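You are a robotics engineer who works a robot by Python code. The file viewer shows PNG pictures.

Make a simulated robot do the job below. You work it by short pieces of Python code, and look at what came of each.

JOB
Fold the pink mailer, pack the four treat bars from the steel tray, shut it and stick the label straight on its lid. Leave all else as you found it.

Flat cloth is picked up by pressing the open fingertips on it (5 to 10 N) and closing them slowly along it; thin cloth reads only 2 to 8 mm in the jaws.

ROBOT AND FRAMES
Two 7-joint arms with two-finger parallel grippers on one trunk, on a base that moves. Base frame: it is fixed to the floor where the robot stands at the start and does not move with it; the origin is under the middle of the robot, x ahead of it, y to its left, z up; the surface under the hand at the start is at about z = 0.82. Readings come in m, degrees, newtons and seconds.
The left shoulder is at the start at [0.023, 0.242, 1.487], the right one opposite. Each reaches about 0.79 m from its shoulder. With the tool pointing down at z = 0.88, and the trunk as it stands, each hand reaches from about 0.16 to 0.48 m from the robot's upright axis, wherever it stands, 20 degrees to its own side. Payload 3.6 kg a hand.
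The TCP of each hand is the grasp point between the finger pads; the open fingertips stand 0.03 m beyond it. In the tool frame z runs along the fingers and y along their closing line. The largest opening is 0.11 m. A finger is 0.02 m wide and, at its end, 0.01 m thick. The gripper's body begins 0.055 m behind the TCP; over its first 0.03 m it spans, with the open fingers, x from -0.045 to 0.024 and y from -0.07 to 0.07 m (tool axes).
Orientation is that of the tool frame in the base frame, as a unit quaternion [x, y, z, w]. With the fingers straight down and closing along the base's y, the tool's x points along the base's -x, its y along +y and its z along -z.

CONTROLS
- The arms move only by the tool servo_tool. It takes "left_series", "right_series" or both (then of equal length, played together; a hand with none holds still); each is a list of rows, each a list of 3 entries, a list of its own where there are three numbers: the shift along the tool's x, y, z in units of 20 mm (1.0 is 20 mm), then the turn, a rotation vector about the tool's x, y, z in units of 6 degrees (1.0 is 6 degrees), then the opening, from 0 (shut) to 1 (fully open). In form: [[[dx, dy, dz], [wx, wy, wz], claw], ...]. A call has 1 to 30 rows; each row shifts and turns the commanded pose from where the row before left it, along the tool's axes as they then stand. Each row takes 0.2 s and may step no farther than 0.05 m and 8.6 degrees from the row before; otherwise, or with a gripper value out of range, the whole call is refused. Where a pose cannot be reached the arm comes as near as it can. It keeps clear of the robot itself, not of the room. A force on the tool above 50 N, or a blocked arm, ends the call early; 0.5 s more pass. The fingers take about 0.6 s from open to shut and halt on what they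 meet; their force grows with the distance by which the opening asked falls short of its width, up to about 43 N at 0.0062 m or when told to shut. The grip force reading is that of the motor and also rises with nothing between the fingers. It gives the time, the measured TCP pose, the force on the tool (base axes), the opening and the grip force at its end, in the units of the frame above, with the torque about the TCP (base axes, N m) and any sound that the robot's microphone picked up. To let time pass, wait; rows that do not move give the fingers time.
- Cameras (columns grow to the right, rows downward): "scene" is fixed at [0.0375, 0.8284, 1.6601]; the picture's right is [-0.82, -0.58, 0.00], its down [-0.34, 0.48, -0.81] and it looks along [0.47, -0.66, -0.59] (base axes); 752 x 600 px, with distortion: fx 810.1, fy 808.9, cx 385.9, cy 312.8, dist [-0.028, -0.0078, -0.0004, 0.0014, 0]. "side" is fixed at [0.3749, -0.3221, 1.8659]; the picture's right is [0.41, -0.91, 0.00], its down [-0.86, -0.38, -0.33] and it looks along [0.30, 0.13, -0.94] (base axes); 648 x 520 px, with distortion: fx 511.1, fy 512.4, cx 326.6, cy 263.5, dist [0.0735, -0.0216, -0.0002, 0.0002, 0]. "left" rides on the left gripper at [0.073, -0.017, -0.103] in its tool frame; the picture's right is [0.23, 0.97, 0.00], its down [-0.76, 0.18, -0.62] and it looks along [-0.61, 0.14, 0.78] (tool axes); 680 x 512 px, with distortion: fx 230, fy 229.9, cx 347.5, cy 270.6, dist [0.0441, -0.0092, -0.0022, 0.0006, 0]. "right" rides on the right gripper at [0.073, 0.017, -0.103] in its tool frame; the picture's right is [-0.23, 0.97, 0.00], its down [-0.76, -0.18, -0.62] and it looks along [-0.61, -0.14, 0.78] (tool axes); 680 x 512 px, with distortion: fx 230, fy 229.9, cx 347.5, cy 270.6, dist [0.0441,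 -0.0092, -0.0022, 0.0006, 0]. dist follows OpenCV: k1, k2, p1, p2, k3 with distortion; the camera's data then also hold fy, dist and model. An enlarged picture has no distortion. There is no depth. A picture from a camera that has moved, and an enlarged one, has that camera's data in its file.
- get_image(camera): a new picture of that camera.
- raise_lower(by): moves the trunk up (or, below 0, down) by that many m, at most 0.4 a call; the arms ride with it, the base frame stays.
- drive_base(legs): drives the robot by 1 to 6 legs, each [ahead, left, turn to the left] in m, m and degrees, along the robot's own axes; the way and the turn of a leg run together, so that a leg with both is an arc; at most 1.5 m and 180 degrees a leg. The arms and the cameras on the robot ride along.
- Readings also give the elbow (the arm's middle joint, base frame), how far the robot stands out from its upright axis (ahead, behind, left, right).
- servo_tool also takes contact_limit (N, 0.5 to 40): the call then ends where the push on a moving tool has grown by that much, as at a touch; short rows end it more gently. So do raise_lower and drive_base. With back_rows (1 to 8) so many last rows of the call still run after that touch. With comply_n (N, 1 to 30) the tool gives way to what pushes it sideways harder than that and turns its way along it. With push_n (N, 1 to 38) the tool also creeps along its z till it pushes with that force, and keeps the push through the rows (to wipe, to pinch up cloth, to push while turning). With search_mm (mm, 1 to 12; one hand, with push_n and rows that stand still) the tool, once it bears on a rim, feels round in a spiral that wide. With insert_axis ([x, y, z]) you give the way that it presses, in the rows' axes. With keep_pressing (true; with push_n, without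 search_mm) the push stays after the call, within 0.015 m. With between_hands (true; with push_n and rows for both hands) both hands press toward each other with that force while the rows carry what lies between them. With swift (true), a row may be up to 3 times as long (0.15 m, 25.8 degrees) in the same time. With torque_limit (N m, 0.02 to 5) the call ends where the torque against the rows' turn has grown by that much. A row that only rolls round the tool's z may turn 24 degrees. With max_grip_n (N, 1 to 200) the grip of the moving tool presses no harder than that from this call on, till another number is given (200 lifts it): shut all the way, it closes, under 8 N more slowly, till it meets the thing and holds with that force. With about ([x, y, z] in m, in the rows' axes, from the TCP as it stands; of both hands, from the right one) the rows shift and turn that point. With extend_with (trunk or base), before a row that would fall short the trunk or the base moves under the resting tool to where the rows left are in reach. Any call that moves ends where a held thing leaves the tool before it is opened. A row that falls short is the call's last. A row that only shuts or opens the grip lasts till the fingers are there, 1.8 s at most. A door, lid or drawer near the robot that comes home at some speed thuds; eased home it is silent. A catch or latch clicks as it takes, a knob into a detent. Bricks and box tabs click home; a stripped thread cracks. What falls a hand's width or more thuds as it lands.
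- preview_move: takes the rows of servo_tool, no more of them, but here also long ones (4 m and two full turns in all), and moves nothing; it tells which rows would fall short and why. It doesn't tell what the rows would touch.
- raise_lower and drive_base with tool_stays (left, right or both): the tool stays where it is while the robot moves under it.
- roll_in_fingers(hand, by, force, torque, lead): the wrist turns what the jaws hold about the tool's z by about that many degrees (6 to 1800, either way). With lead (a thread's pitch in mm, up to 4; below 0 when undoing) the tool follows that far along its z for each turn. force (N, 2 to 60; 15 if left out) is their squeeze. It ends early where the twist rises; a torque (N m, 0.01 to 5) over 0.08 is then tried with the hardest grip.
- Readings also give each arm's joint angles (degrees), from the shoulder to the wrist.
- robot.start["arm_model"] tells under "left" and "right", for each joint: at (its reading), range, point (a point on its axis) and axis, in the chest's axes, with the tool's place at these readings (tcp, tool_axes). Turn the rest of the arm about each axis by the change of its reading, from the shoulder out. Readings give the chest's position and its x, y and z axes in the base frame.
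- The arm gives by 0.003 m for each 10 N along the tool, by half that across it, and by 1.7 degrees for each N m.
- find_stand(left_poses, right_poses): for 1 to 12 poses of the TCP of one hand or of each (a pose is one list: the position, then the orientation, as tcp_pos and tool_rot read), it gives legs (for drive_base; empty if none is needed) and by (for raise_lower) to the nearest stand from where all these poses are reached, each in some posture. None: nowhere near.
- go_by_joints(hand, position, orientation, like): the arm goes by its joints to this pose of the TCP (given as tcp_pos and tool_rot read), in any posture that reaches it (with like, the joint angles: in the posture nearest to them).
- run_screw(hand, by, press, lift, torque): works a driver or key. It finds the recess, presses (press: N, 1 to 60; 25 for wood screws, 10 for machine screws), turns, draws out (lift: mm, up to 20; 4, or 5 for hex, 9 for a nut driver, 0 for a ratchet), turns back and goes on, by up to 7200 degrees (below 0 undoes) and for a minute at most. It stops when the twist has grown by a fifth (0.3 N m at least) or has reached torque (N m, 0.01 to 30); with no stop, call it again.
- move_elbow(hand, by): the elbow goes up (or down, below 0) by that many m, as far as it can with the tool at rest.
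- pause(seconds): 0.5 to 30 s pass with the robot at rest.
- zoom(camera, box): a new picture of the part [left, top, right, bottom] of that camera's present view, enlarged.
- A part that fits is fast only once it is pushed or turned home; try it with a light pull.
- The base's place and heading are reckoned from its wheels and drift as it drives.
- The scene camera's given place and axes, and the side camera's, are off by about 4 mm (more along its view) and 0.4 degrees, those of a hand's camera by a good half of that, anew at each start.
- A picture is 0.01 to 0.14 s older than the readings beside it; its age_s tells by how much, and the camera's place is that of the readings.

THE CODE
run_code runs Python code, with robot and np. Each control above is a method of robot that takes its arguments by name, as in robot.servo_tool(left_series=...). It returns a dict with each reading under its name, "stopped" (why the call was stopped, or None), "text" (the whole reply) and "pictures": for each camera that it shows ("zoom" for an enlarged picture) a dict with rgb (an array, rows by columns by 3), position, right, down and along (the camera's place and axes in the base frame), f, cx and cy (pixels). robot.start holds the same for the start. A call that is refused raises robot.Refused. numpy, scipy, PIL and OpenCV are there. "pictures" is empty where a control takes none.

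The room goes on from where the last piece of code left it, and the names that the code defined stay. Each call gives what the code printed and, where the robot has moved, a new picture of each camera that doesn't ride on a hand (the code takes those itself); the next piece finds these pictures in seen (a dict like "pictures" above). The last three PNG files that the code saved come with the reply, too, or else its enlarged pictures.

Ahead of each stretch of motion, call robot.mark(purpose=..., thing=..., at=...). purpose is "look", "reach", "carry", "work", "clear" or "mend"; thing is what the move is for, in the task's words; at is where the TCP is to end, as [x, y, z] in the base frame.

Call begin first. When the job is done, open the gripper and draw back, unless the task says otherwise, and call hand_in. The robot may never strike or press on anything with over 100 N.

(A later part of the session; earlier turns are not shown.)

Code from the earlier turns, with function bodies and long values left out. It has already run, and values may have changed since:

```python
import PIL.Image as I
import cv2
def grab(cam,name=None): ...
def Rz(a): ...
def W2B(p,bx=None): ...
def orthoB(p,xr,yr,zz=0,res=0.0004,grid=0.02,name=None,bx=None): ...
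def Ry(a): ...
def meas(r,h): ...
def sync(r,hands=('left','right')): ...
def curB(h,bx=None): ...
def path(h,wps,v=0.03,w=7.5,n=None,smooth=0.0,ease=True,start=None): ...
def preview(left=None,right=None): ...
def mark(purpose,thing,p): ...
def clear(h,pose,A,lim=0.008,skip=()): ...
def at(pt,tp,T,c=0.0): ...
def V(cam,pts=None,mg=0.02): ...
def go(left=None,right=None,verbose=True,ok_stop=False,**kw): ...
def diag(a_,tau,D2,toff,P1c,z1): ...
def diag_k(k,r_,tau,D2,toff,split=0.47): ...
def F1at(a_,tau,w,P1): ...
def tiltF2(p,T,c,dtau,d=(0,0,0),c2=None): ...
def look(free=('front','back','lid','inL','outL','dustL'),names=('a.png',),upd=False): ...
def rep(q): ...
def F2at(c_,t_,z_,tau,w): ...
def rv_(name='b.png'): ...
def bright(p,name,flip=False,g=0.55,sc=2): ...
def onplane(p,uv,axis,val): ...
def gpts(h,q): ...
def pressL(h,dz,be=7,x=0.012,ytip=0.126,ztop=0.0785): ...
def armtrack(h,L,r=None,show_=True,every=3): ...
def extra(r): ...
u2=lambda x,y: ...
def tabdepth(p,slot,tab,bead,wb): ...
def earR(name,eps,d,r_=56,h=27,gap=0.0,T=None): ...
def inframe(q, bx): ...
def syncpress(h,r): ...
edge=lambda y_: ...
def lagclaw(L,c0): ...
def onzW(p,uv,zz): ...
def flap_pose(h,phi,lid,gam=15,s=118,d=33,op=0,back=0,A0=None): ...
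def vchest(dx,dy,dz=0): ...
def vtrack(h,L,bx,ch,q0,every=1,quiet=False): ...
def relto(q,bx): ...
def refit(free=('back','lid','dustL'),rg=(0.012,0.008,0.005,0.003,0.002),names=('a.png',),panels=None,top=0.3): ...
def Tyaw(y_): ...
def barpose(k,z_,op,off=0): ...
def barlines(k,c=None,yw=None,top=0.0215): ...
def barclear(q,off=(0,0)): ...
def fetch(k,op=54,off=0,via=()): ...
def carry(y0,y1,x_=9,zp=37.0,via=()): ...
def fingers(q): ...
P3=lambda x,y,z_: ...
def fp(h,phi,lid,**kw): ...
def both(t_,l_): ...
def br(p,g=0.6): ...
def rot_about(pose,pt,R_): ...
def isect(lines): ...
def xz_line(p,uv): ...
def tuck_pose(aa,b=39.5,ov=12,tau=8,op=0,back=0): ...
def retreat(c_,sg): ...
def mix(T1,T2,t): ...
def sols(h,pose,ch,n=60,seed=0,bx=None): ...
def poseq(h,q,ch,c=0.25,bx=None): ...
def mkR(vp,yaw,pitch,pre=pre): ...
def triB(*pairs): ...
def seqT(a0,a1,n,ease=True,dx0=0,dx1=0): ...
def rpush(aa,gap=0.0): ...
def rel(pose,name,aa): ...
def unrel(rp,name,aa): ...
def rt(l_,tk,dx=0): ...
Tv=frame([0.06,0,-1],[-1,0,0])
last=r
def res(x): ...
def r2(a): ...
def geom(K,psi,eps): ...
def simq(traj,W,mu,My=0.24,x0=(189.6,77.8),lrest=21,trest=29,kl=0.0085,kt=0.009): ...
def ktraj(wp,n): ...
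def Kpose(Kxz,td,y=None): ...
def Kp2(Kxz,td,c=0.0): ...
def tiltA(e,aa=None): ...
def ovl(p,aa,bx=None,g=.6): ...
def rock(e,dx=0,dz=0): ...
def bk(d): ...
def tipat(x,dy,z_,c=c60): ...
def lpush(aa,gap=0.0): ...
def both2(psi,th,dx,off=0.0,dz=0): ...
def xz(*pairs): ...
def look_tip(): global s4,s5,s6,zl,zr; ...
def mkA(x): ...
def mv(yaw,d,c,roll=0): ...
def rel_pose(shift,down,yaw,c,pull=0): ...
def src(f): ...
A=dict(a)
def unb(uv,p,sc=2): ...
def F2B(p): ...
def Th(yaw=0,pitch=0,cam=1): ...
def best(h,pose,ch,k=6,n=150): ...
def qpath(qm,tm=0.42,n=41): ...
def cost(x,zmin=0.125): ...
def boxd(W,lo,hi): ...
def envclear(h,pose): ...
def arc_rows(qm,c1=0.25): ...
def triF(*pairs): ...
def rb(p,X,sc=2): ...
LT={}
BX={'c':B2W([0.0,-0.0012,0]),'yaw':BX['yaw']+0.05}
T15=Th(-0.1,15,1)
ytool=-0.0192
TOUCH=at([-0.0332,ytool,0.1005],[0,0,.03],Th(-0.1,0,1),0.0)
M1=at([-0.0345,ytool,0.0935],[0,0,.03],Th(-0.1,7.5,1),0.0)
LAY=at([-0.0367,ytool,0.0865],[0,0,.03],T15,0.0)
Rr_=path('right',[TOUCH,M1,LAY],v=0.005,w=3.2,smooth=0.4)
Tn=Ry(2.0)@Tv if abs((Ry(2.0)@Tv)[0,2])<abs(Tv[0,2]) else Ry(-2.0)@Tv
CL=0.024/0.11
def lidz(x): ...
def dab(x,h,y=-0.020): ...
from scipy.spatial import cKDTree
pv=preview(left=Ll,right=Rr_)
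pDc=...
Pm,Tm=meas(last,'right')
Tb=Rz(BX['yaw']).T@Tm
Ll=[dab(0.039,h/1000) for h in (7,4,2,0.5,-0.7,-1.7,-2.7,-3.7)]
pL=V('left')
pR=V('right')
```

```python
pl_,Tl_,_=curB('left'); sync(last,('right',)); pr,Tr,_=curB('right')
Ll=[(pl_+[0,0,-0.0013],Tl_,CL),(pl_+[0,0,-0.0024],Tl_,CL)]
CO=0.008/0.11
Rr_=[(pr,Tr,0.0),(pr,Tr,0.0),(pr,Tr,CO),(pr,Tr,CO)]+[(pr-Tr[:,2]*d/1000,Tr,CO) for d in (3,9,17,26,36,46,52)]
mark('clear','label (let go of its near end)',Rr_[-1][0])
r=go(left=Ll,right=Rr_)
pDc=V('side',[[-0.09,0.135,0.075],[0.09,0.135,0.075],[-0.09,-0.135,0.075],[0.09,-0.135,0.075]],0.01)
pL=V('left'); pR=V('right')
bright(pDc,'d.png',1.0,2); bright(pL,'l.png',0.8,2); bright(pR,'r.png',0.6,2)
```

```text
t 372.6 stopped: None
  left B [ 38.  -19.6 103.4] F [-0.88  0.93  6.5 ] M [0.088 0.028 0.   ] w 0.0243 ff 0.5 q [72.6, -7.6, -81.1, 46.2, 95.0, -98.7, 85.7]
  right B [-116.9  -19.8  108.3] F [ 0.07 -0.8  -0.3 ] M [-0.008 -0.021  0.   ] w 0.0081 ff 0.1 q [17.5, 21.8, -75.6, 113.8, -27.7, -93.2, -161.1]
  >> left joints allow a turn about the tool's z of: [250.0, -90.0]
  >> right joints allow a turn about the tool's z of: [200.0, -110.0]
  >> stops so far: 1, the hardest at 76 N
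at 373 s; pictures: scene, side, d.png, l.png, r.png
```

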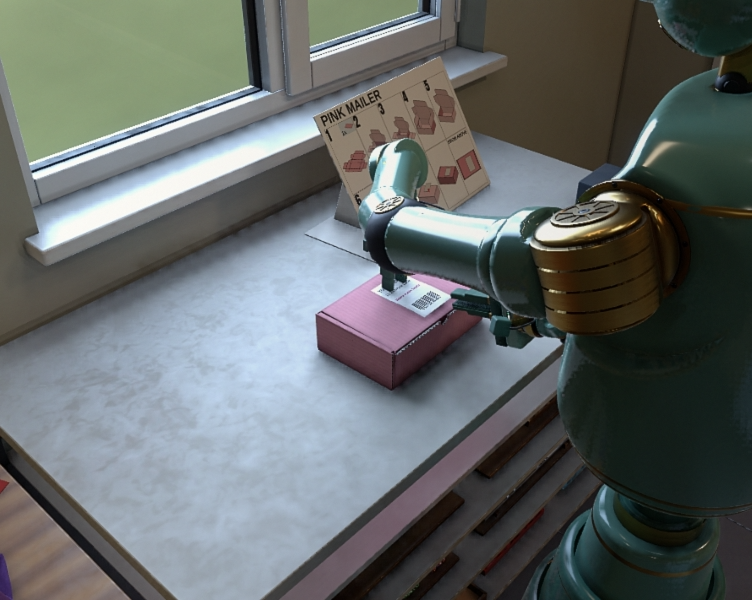

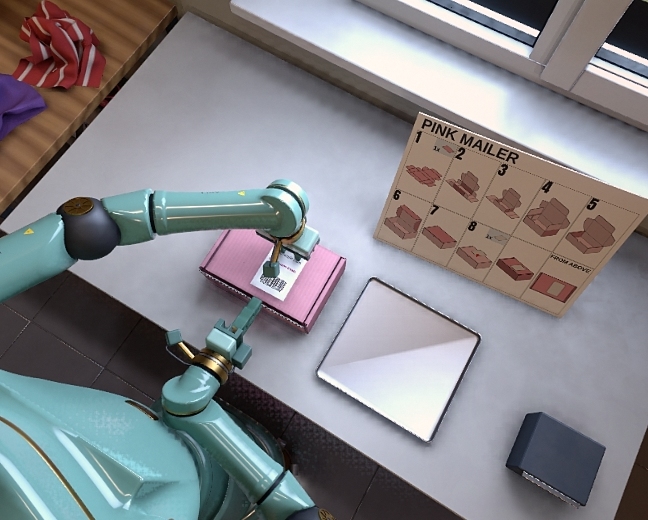

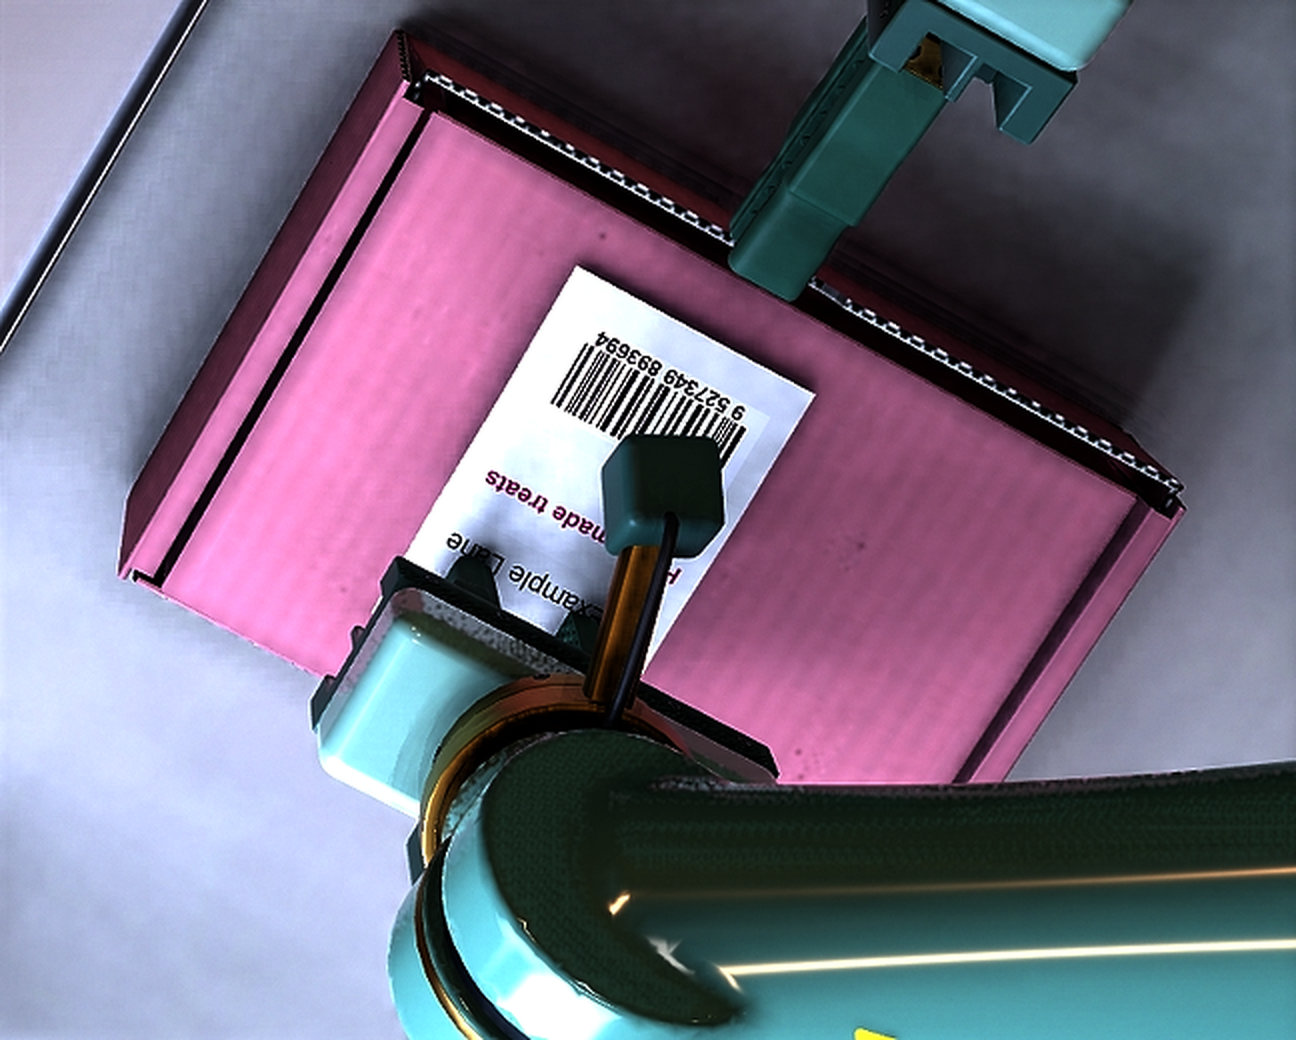

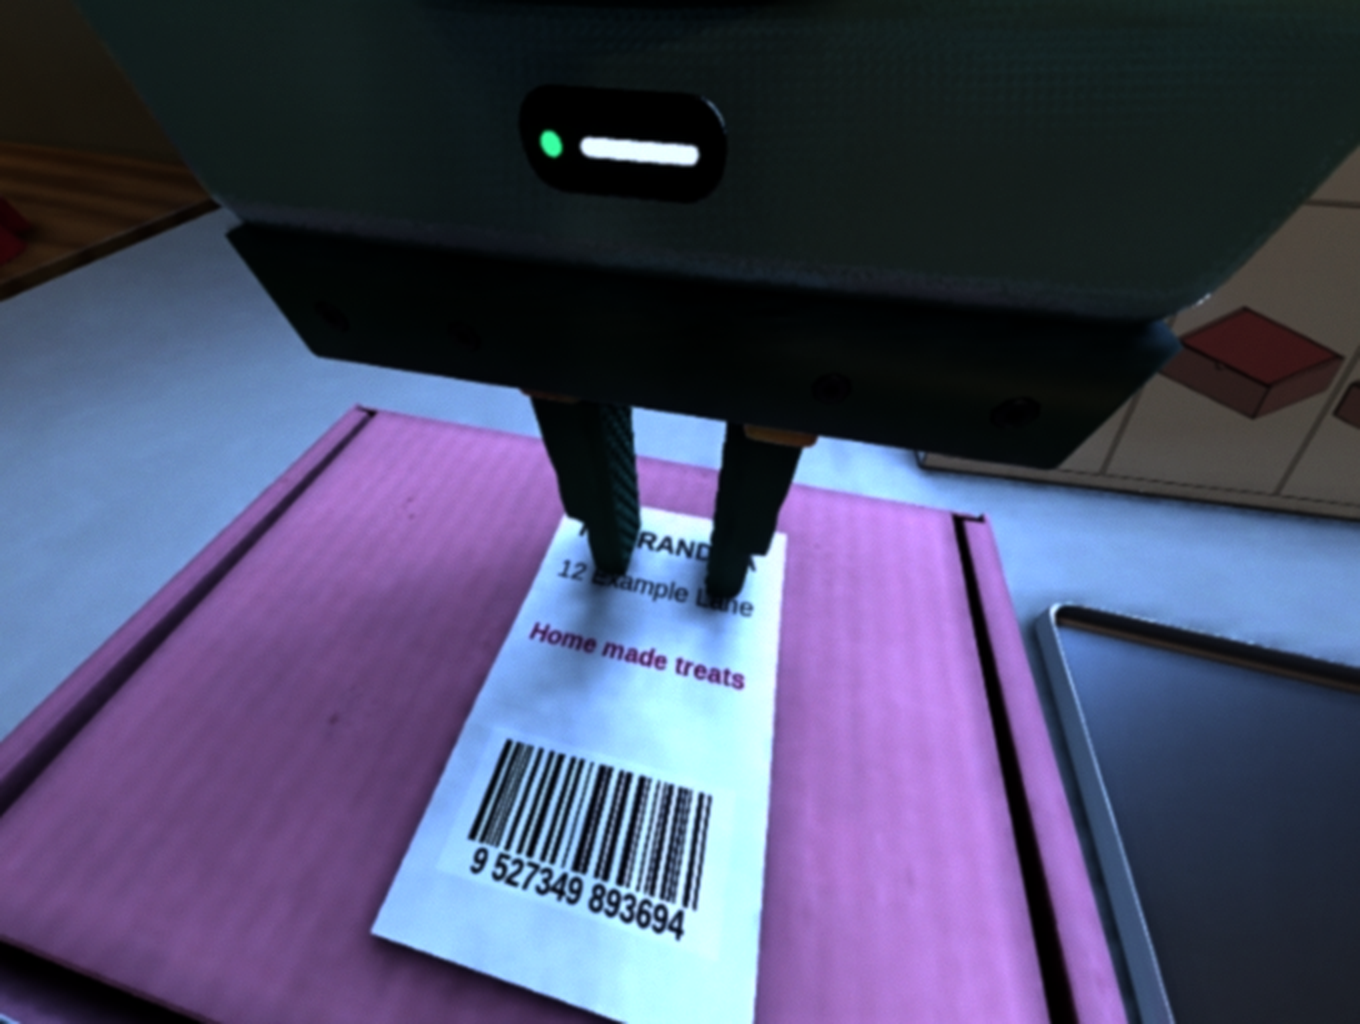

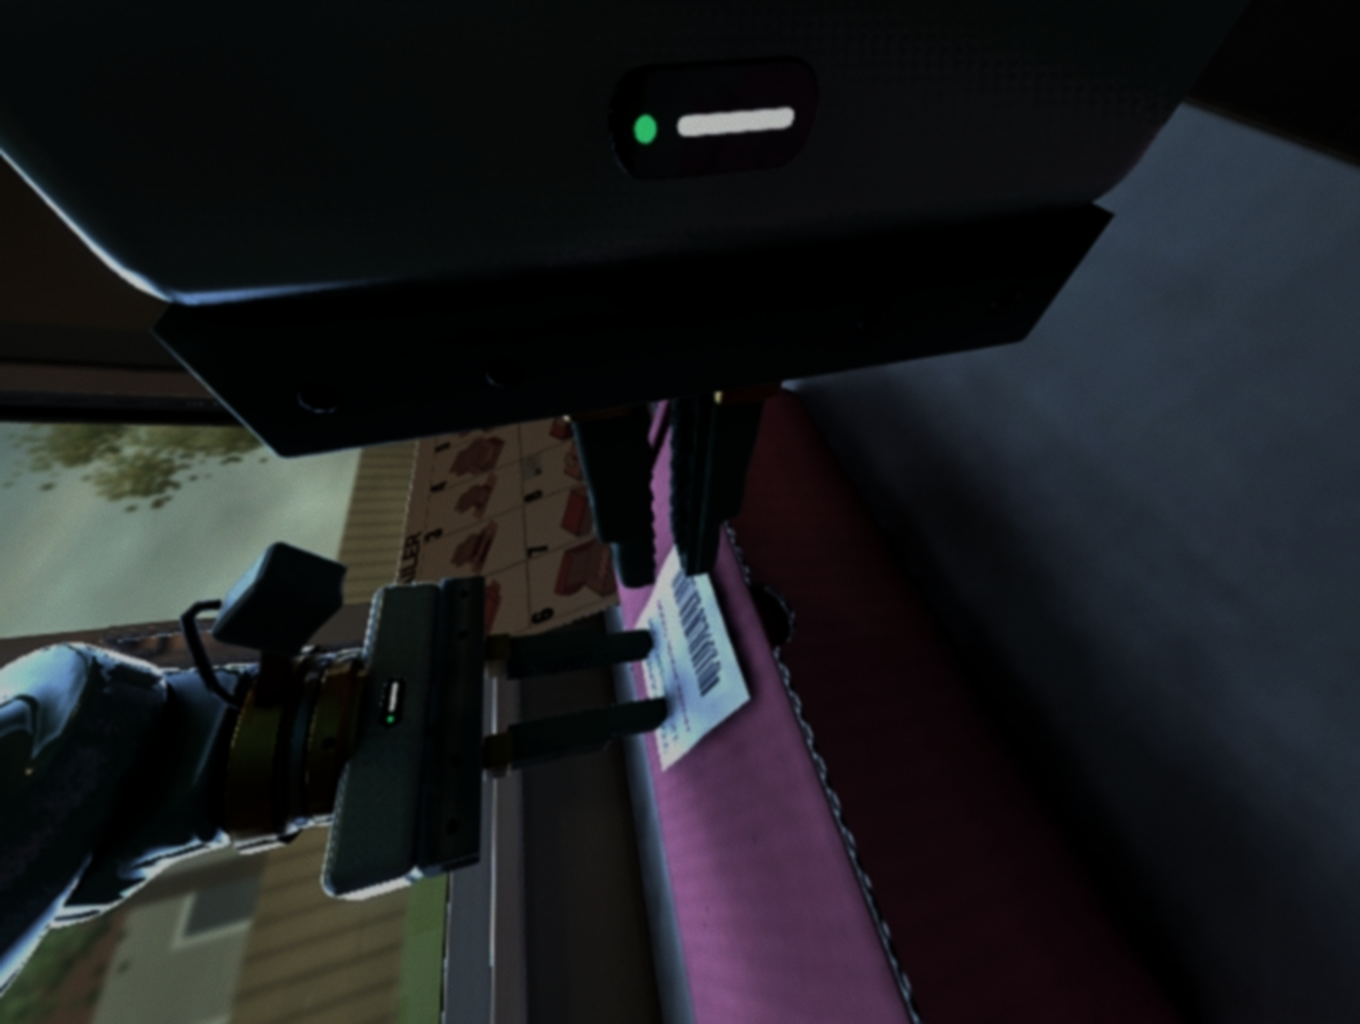

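```python
pl_,Tl_,_=curB('left'); pr,Tr,_=curB('right')
def zt(x): return 0.1034+0.018*(x-0.038)      # measured TCP height at touch
off=pl_-W2B(last['left_tcp_pos']); print((off*1000).round(1))
def dp(x,h): return (np.array([x,-0.020,zt(x)+h]),Tl_,CL)
Ll=[(pl_+[0,0,0.003],Tl_,CL),dp(0.036,0.007),dp(0.027,0.011),dp(0.014,0.012),dp(0.004,0.009),dp(0.0,0.005),dp(0.0,0.0025),dp(0.0,0.0015)]
REST=(np.array([-0.125,-0.235,0.19]),Th(0,15,1),0.6)
Rr_=path('right',[(pr+[-0.006,-0.04,0.035],Tr,CO),REST],v=0.036,smooth=0.8,n=8)
for x in Rr_: print((x[0]*1000).round(0),round(x[2]*110),clear('right',x,A,0.02))
pv=preview(left=Ll,right=Rr_)
if 'every row' in pv['text']:
    mark('work','label (press its middle on)',dp(0,0)[0])
    r=go(left=Ll,right=Rr_)
    r=go(left=[curB('left')]*5,push_n=10)
    pL=V('left'); bright(pL,'l.png',0.8,2)
```

```text
[ 0.2 -0.4 -2.3]
[-120.  -33.  120.] 8 {}
[-123.  -59.  140.] 8 {}
[-124.  -90.  152.] 18 {}
[-124. -122.  160.] 28 {}
[-124. -154.  169.] 39 {}
[-125. -187.  177.] 50 {}
[-125. -219.  186.] 61 {}
[-125. -235.  190.] 66 {}
every row is in reach
t 374.7 stopped: None
  left B [ -0.7 -19.8 103.3] F [-0.42  0.26  0.6 ] M [-0.028 -0.023  0.01 ] w 0.0238 ff 0.1 q [71.0, -1.7, -83.0, 62.4, 96.0, -102.1, 97.3]
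  right B [-122.6 -234.8  190.1] F [ 0.13 -0.39  0.3 ] M [ 0.011 -0.009 -0.02 ] w 0.0667 ff 0.0 q [20.5, 69.7, -69.5, 141.2, -19.1, -81.5, -149.3]
  >> left joints allow a turn about the tool's z of: [270.0, -70.0]
  >> right joints allow a turn about the tool's z of: [360.0, -30.0]
  >> stops so far: 1, the hardest at 76 N
t 375.8 stopped: None
  left B [ -1.  -19.2 101.8] F [-2.29  2.01 10.6 ] M [0.167 0.045 0.03 ] w 0.0243 ff 0.4 q [70.9, -2.0, -83.1, 61.8, 95.7, -102.0, 97.0]
  right B [-124.7 -234.3  189.1] F [-0.59 -0.15  0.1 ] M [ 0.001 -0.01   0.01 ] w 0.0667 ff 0.0 q [20.3, 69.6, -69.5, 141.1, -19.3, -81.7, -149.2]
  >> left joints allow a turn about the tool's z of: [260.0, -70.0]
  >> stops so far: 1, the hardest at 76 N
at 376 s; pictures: scene, side, l.png
```

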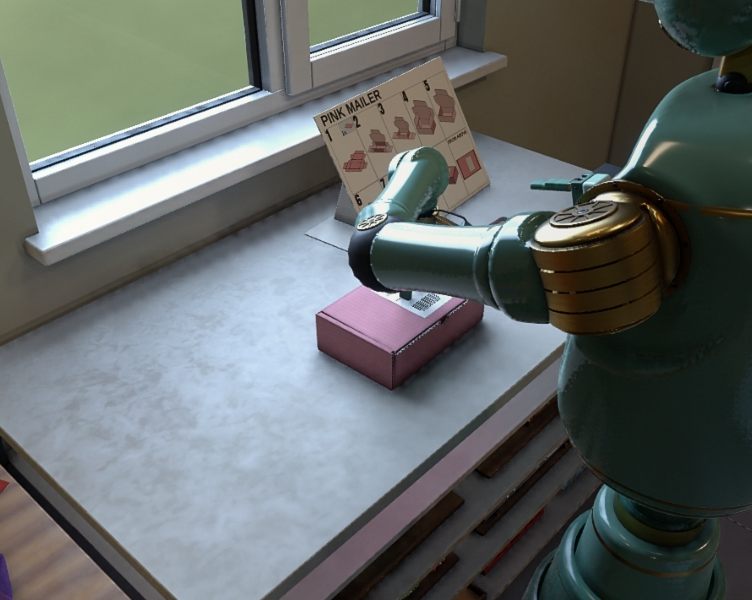

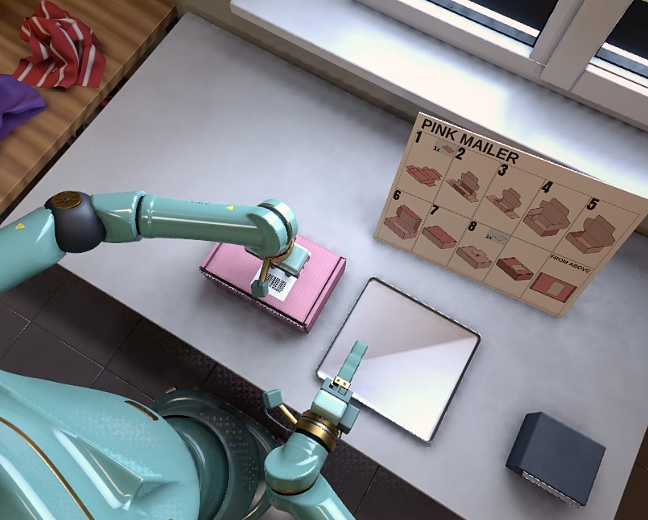

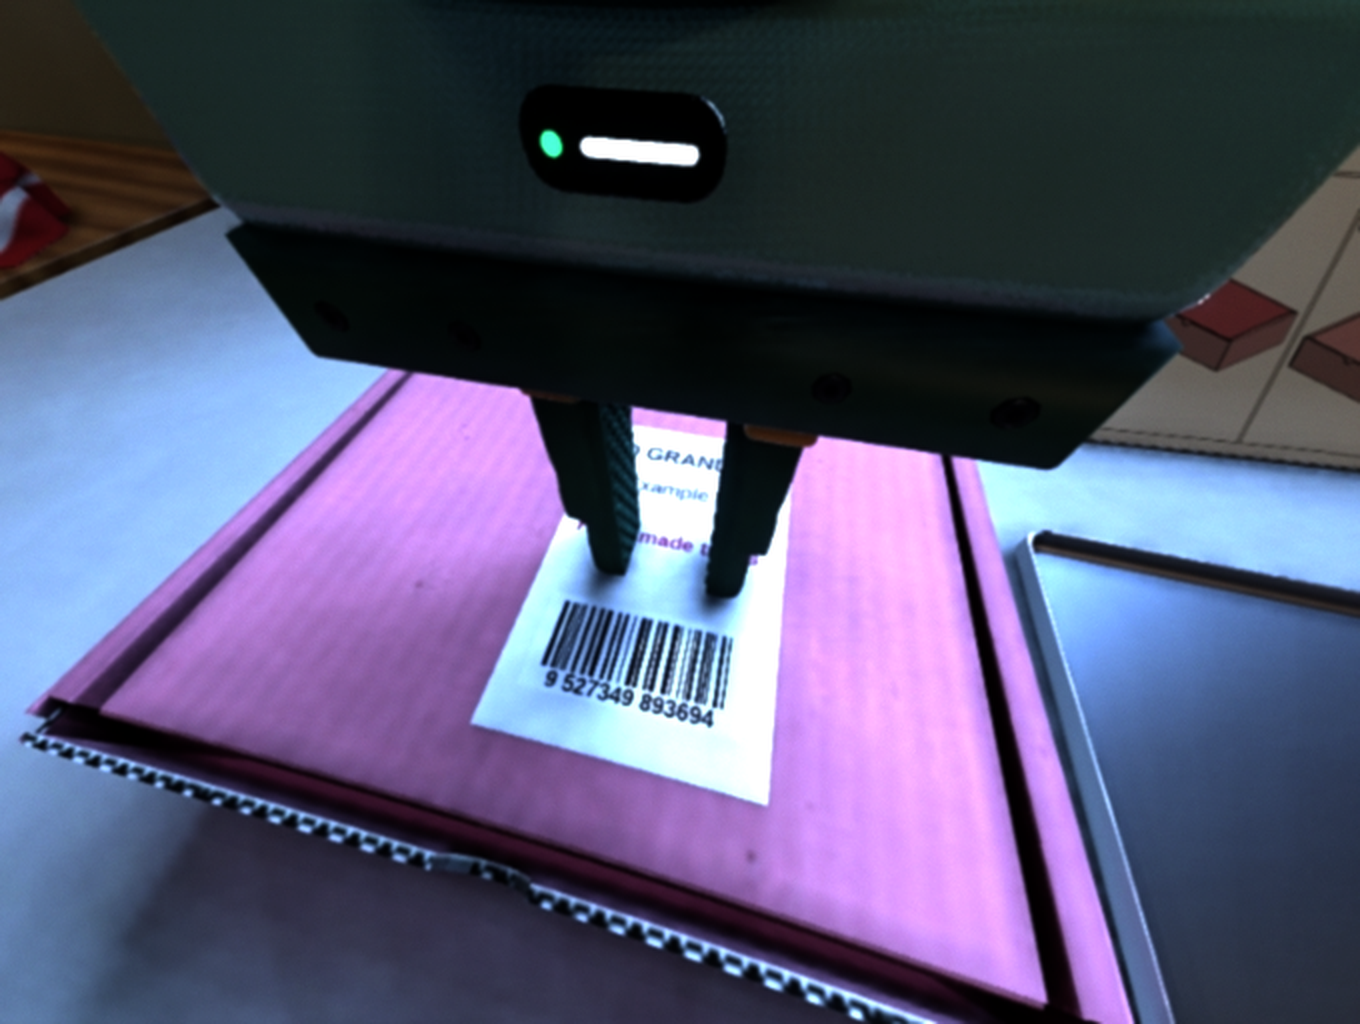

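```python
pl_,Tl_,_=curB('left')
def zt(x): return 0.1018+0.035*(x+0.001)
Ll=[(pl_+[0,0,0.005],Tl_,CL),dp(-0.004,0.011),dp(-0.014,0.014),dp(-0.027,0.014),dp(-0.036,0.010),dp(-0.039,0.006),dp(-0.039,0.0045)]
mark('work','label (press its near end on)',dp(-0.039,0)[0])
r=go(left=Ll)
r=go(left=[curB('left')]*5,push_n=10)
pL=V('left'); bright(pL,'l.png',0.8,2)
```

```text
t 377.5 stopped: None
  left B [-39.4 -22.8 101.4] F [-0.87 -0.38 -0.9 ] M [-0.012  0.019 -0.01 ] w 0.0239 ff 0.0 q [69.9, 1.5, -85.4, 73.7, 96.3, -103.9, 106.4]
  right B [-123.3 -233.9  189.1] F [ 0.29  0.13 -0.4 ] M [-0.001  0.01  -0.03 ] w 0.0667 ff 0.0 q [20.3, 69.6, -69.5, 141.2, -19.2, -81.7, -149.2]
  >> left joints allow a turn about the tool's z of: [270.0, -70.0]
  >> stops so far: 1, the hardest at 76 N
t 378.7 stopped: None
  left B [-39.2 -21.  100.9] F [-3.42  1.2  10.5 ] M [0.216 0.059 0.07 ] w 0.0241 ff 0.1 q [69.8, 1.4, -85.4, 73.3, 96.2, -103.9, 106.2]
  right B [-124.6 -233.8  189.5] F [ 0.33 -0.37  0.2 ] M [0.007 0.031 0.01 ] w 0.0667 ff 0.1 q [20.3, 69.6, -69.5, 141.1, -19.2, -81.7, -149.2]
  >> left joints allow a turn about the tool's z of: [270.0, -70.0]
  >> stops so far: 1, the hardest at 76 N
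at 379 s; pictures: scene, side, l.png
```

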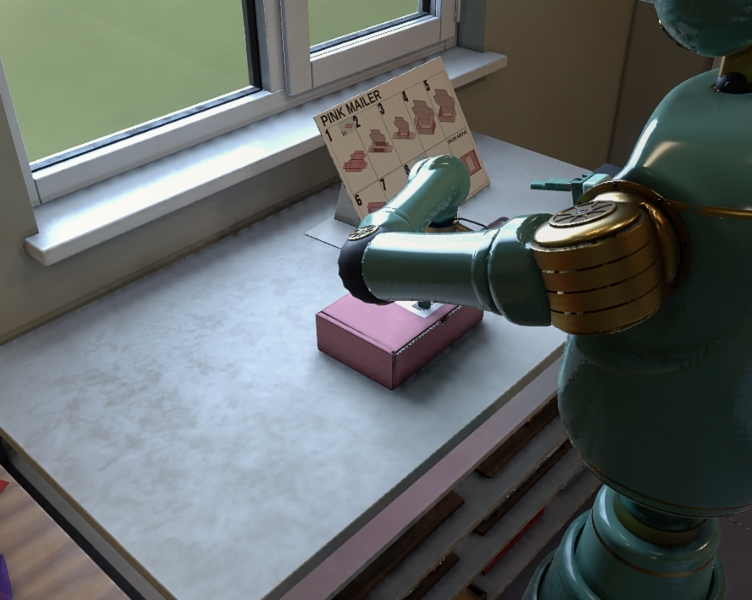

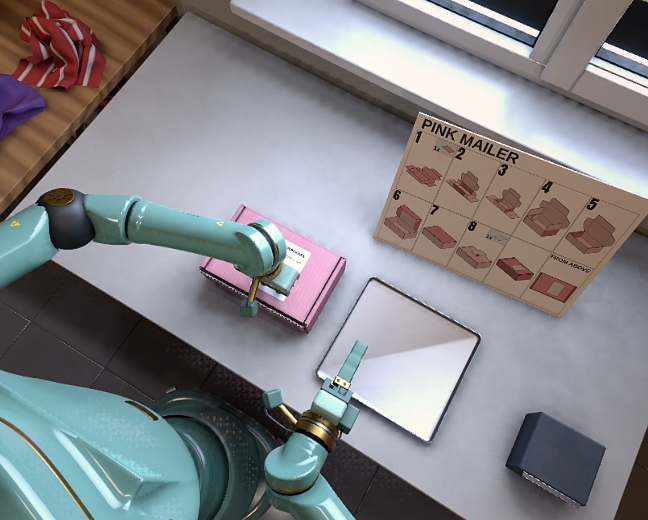

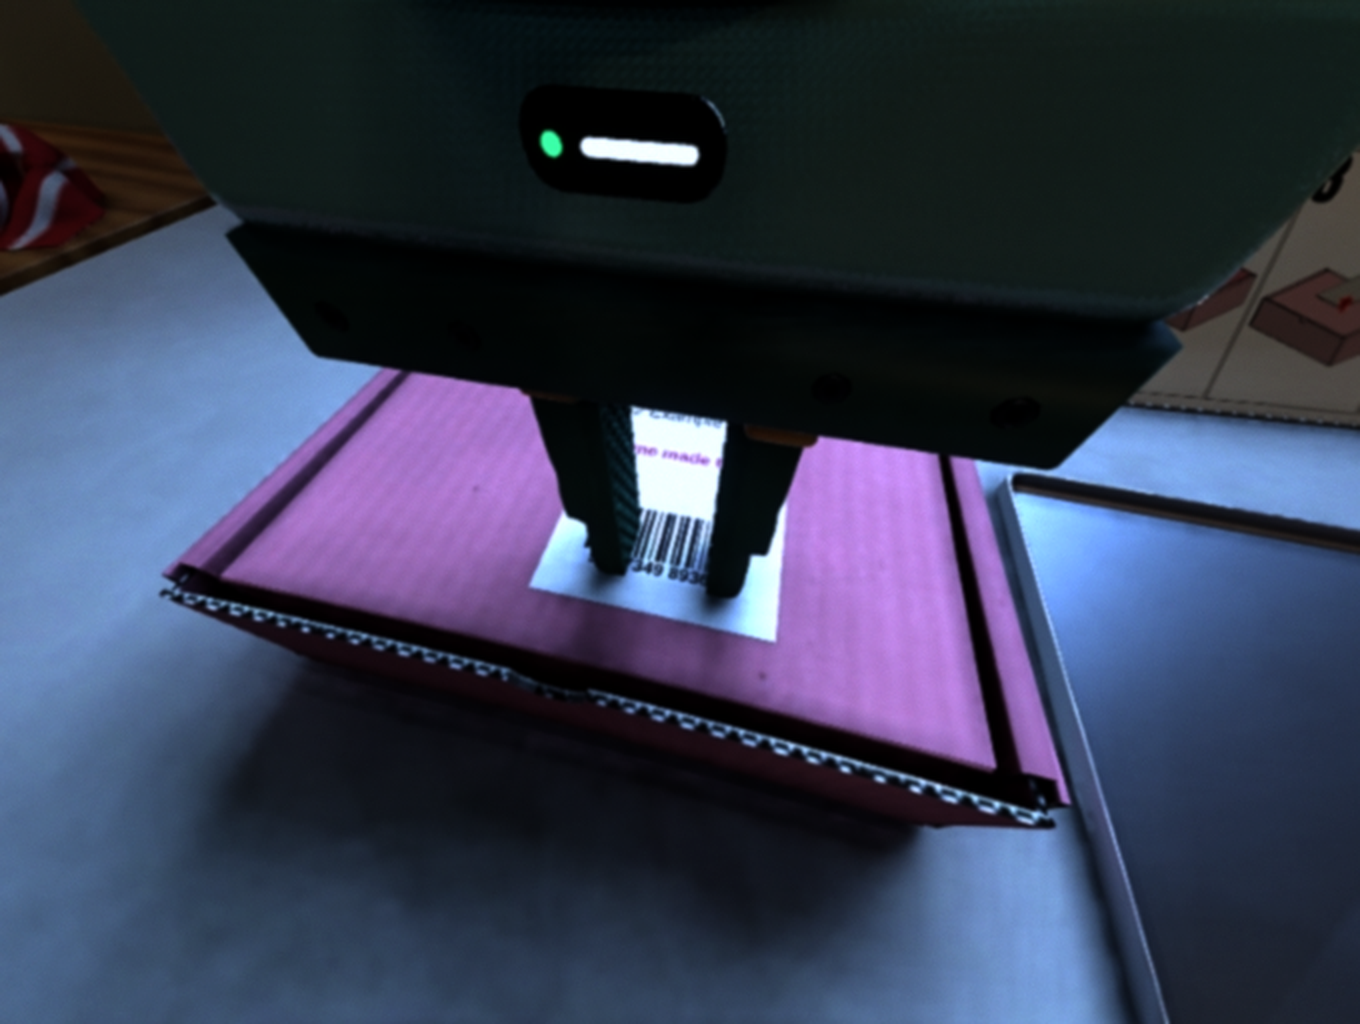

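```python
pl_,Tl_,_=curB('left')
END=(np.array([-0.085,0.215,0.20]),Tl_,0.6)
Ll=[(pl_+[0,0,0.005],Tl_,CL),(pl_+[0,0,0.018],Tl_,CL)]
Ll+=path('left',[(pl_+[-0.004,0.03,0.06],Tl_,CL),END],v=0.036,smooth=0.8,start=Ll[-1])
for x in Ll: print((x[0]*1000).round(0),round(x[2]*110))
pv=preview(left=Ll)
if 'every row' in pv['text']:
    mark('clear','mailer and label',END[0])
    r=go(left=Ll)
    Pb=[[-0.09,0.135,0.075],[0.09,0.135,0.075],[-0.09,-0.135,0.075],[0.09,-0.135,0.075],[-0.09,0.135,0.0],[-0.09,-0.135,0.0]]
    pDc=V('side',Pb,0.01); pSc=V('scene',Pb,0.01)
    orthoB(pDc,(-0.1,0.1),(-0.14,0.14),zz=0.0725,res=0.0002,name='o1.png')
    I.fromarray(pSc['rgb']).resize((1504,1200),I.LANCZOS).save('s.png')
```

```text
[-39. -21. 106.] 24
[-39. -21. 119.] 24
[-41. -11. 132.] 24
[-44.  11. 155.] 24
[-49.  39. 167.] 30
[-56.  71. 173.] 37
[-62. 103. 179.] 43
[-69. 135. 185.] 50
[-75. 167. 191.] 56
[-82. 199. 197.] 63
[-85. 215. 200.] 66
every row is in reach
t 381.3 stopped: None
  left B [-83.7 215.8 197.2] F [ 0.05 -0.6   1.1 ] M [-0.001  0.01  -0.02 ] w 0.0661 ff 0.2 q [76.9, 47.4, -81.3, 118.5, 112.2, -111.2, 107.7]
  right B [-123.  -234.6  189.2] F [-0.17 -0.32  0.4 ] M [ 0.023 -0.028  0.   ] w 0.0667 ff 0.2 q [20.3, 69.5, -69.6, 140.9, -19.4, -81.6, -149.1]
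  >> left joints allow a turn about the tool's z of: [300.0, -70.0]
  >> stops so far: 1, the hardest at 76 N
at 381 s; pictures: scene, side, o1.png, s.png
```

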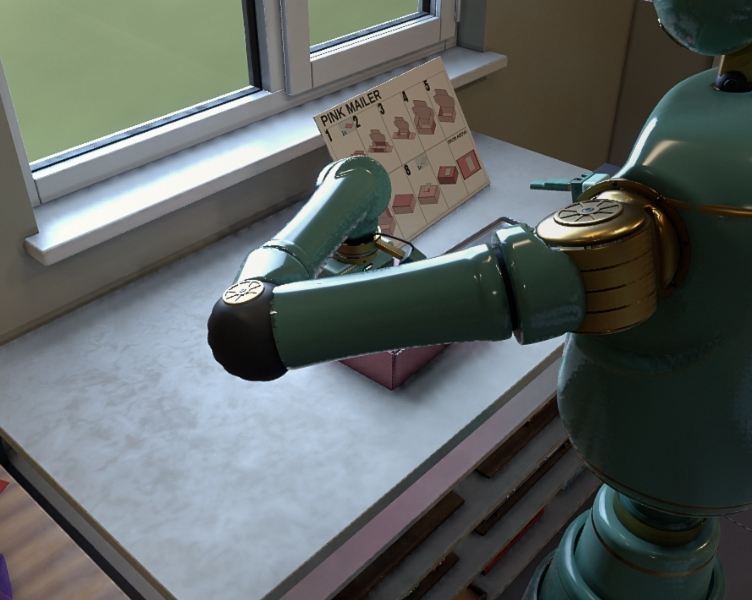

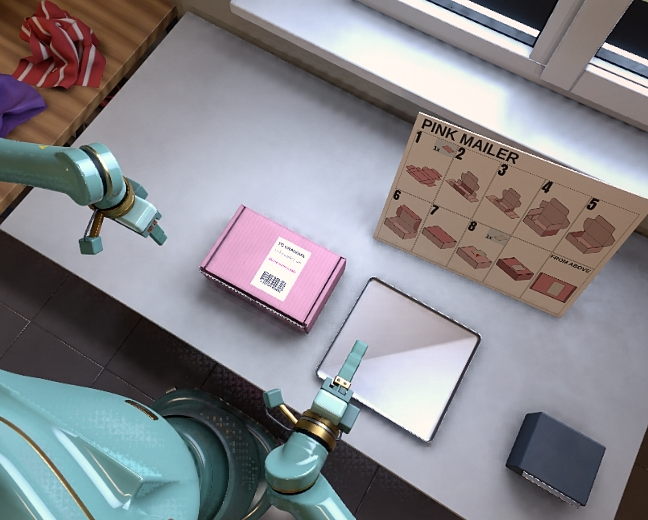

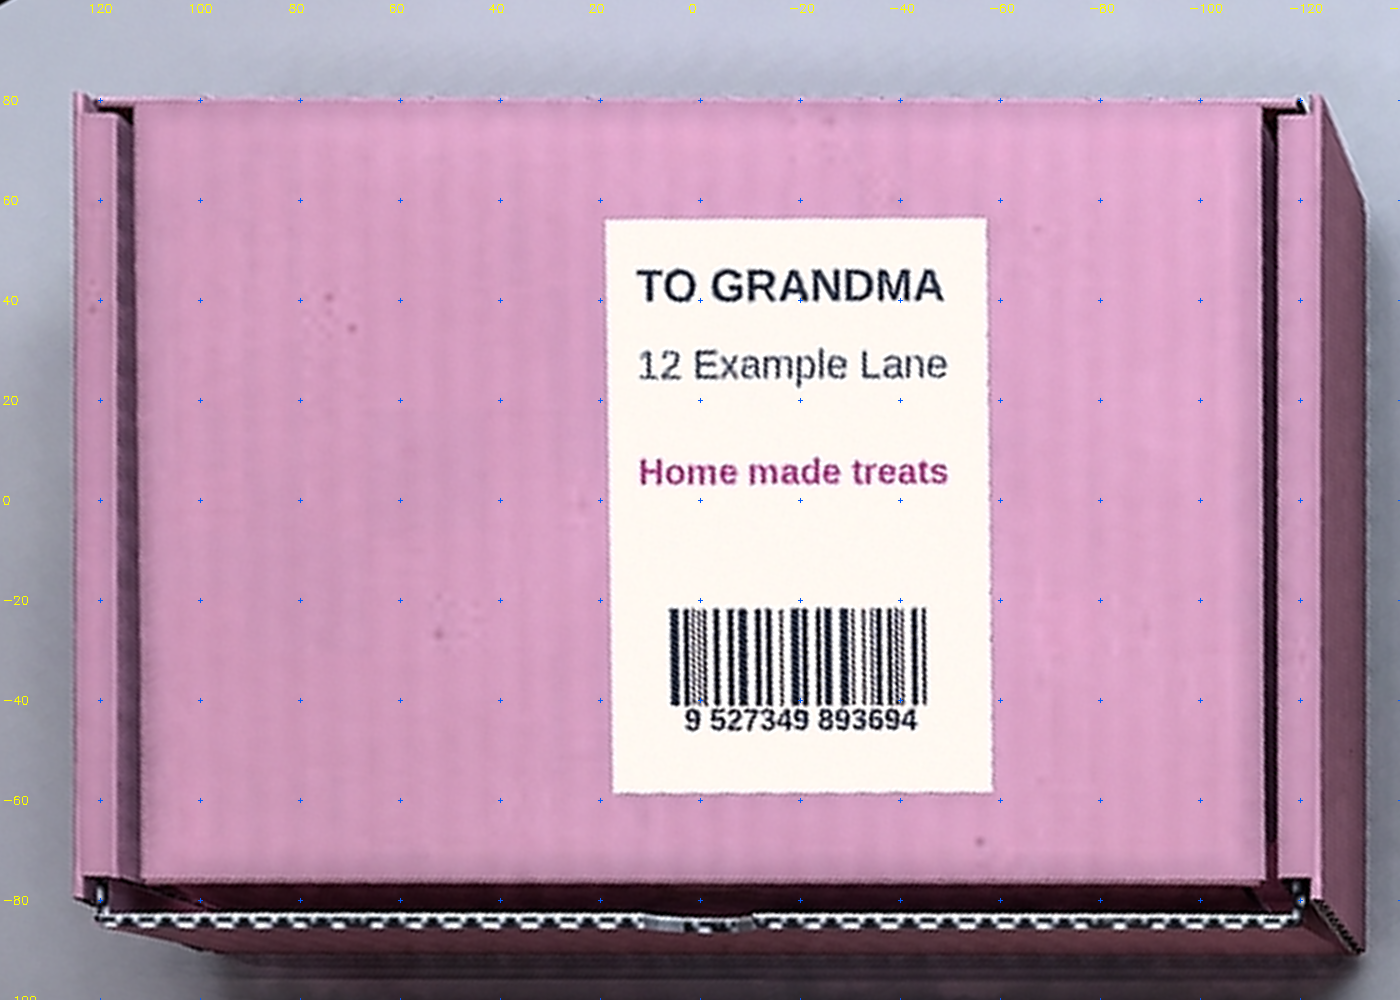

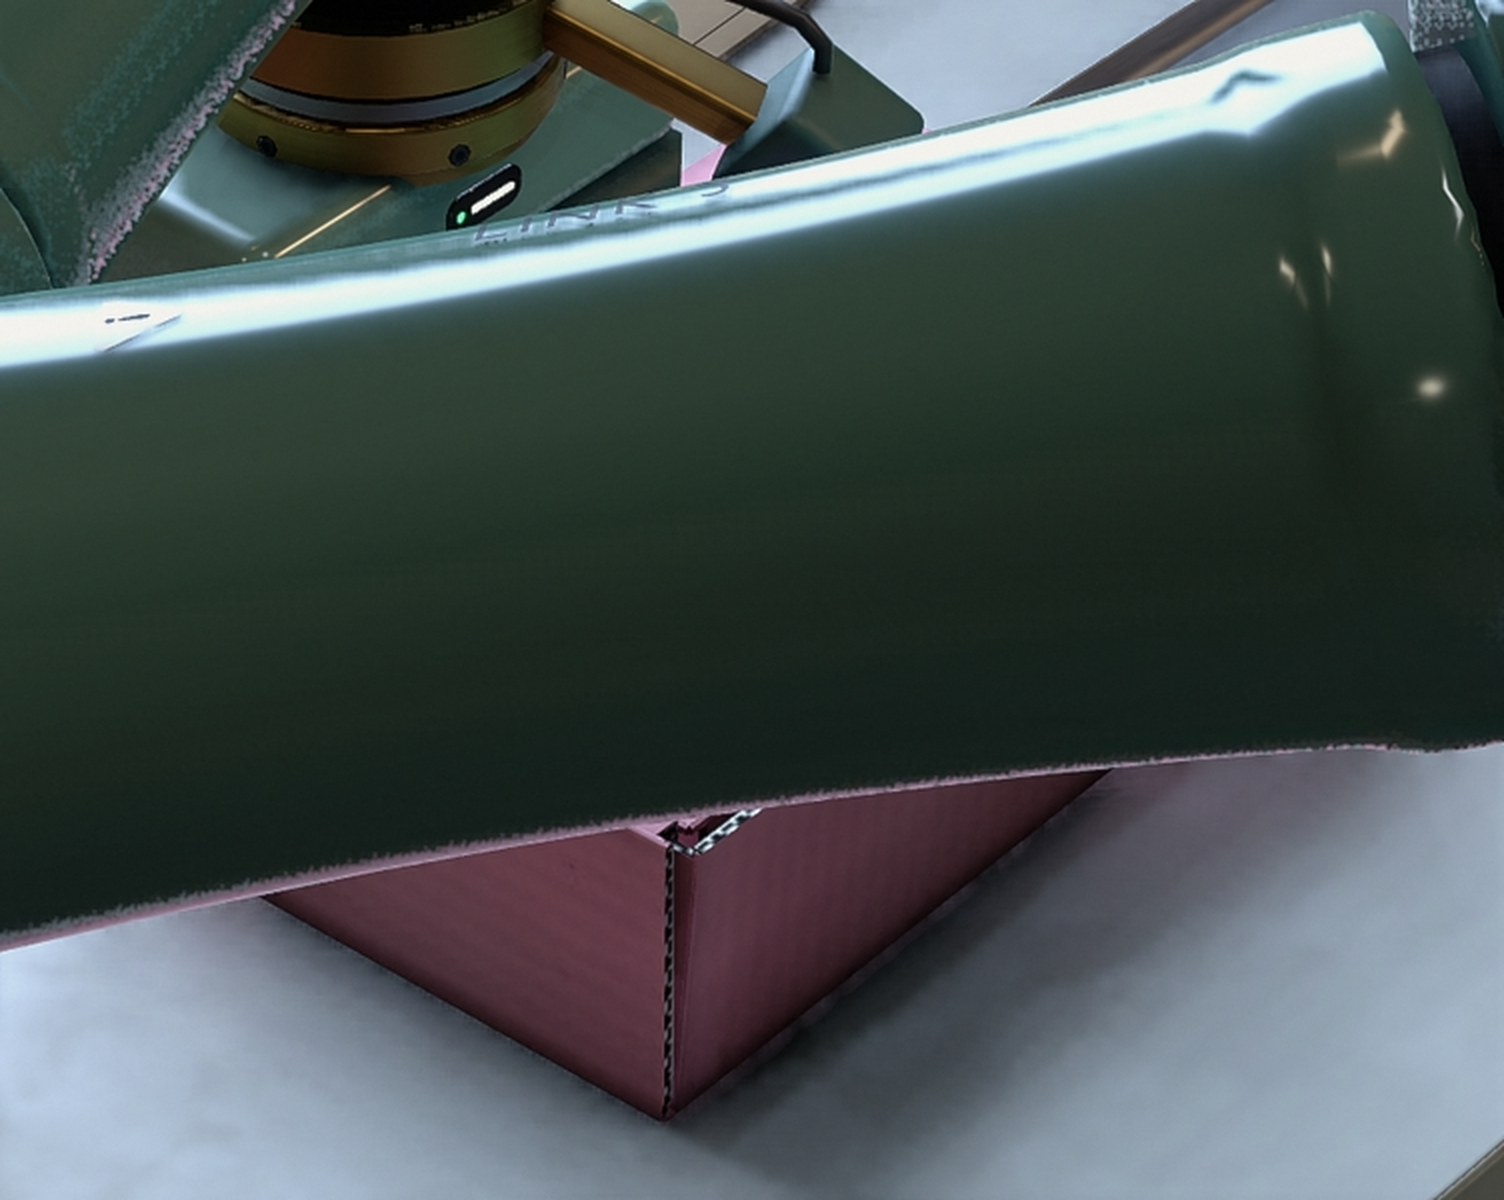

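```python
im=orthoB(pDc,(-0.1,0.1),(-0.14,0.14),zz=0.0725,res=0.0002,grid=0)
m=((im[...,1]>225)&(im[...,0]>225)).astype(np.uint8)
cs,_=cv2.findContours(m,cv2.RETR_EXTERNAL,cv2.CHAIN_APPROX_NONE); c_=max(cs,key=cv2.contourArea); (cx_,cy_),(w_,h_),an=cv2.minAreaRect(c_)
print('label centre',round(100-cx_*0+(-cy_*0.2),1),round(140-cx_*0.2,1),'size',round(w_*0.2,1),round(h_*0.2,1),'angle',an)
g=cv2.cvtColor(im,cv2.COLOR_RGB2GRAY).astype(float)
xs=np.arange(180,1240,20); ys=[850+np.argmin(np.diff(g[850:910,x-4:x+5].mean(1))) for x in xs]; print('lid front edge slope deg',np.degrees(np.polyfit(xs,ys,1)[0]).round(2))
xs2=np.arange(630,980,10)
for y0,sg in ((195,1),(770,-1)):
    ys=[y0+np.argmax(sg*np.diff(g[y0:y0+45,x-4:x+5].mean(1))) for x in xs2]; print('label edge slope deg',np.degrees(np.polyfit(xs2,ys,1)[0]).round(2))
s0=robot.start['pictures']['side']['rgb']; s1=grab('side')['rgb']
I.fromarray(np.hstack([s0,s1])).save('cmp.png')
I.fromarray(((s0.astype(float)+s1)/2).astype(np.uint8)).resize((1296,1040),I.LANCZOS).save('blend.png')
pR=V('right'); pL=V('left'); bright(pL,'l.png',0.8,2)
```

```text
label centre -1.1 -19.8 size 115.1 75.9 angle 89.30130767822266
lid front edge slope deg 0.09
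label edge slope deg -0.17
label edge slope deg -0.25
at 381 s; pictures: cmp.png, blend.png, l.png
```

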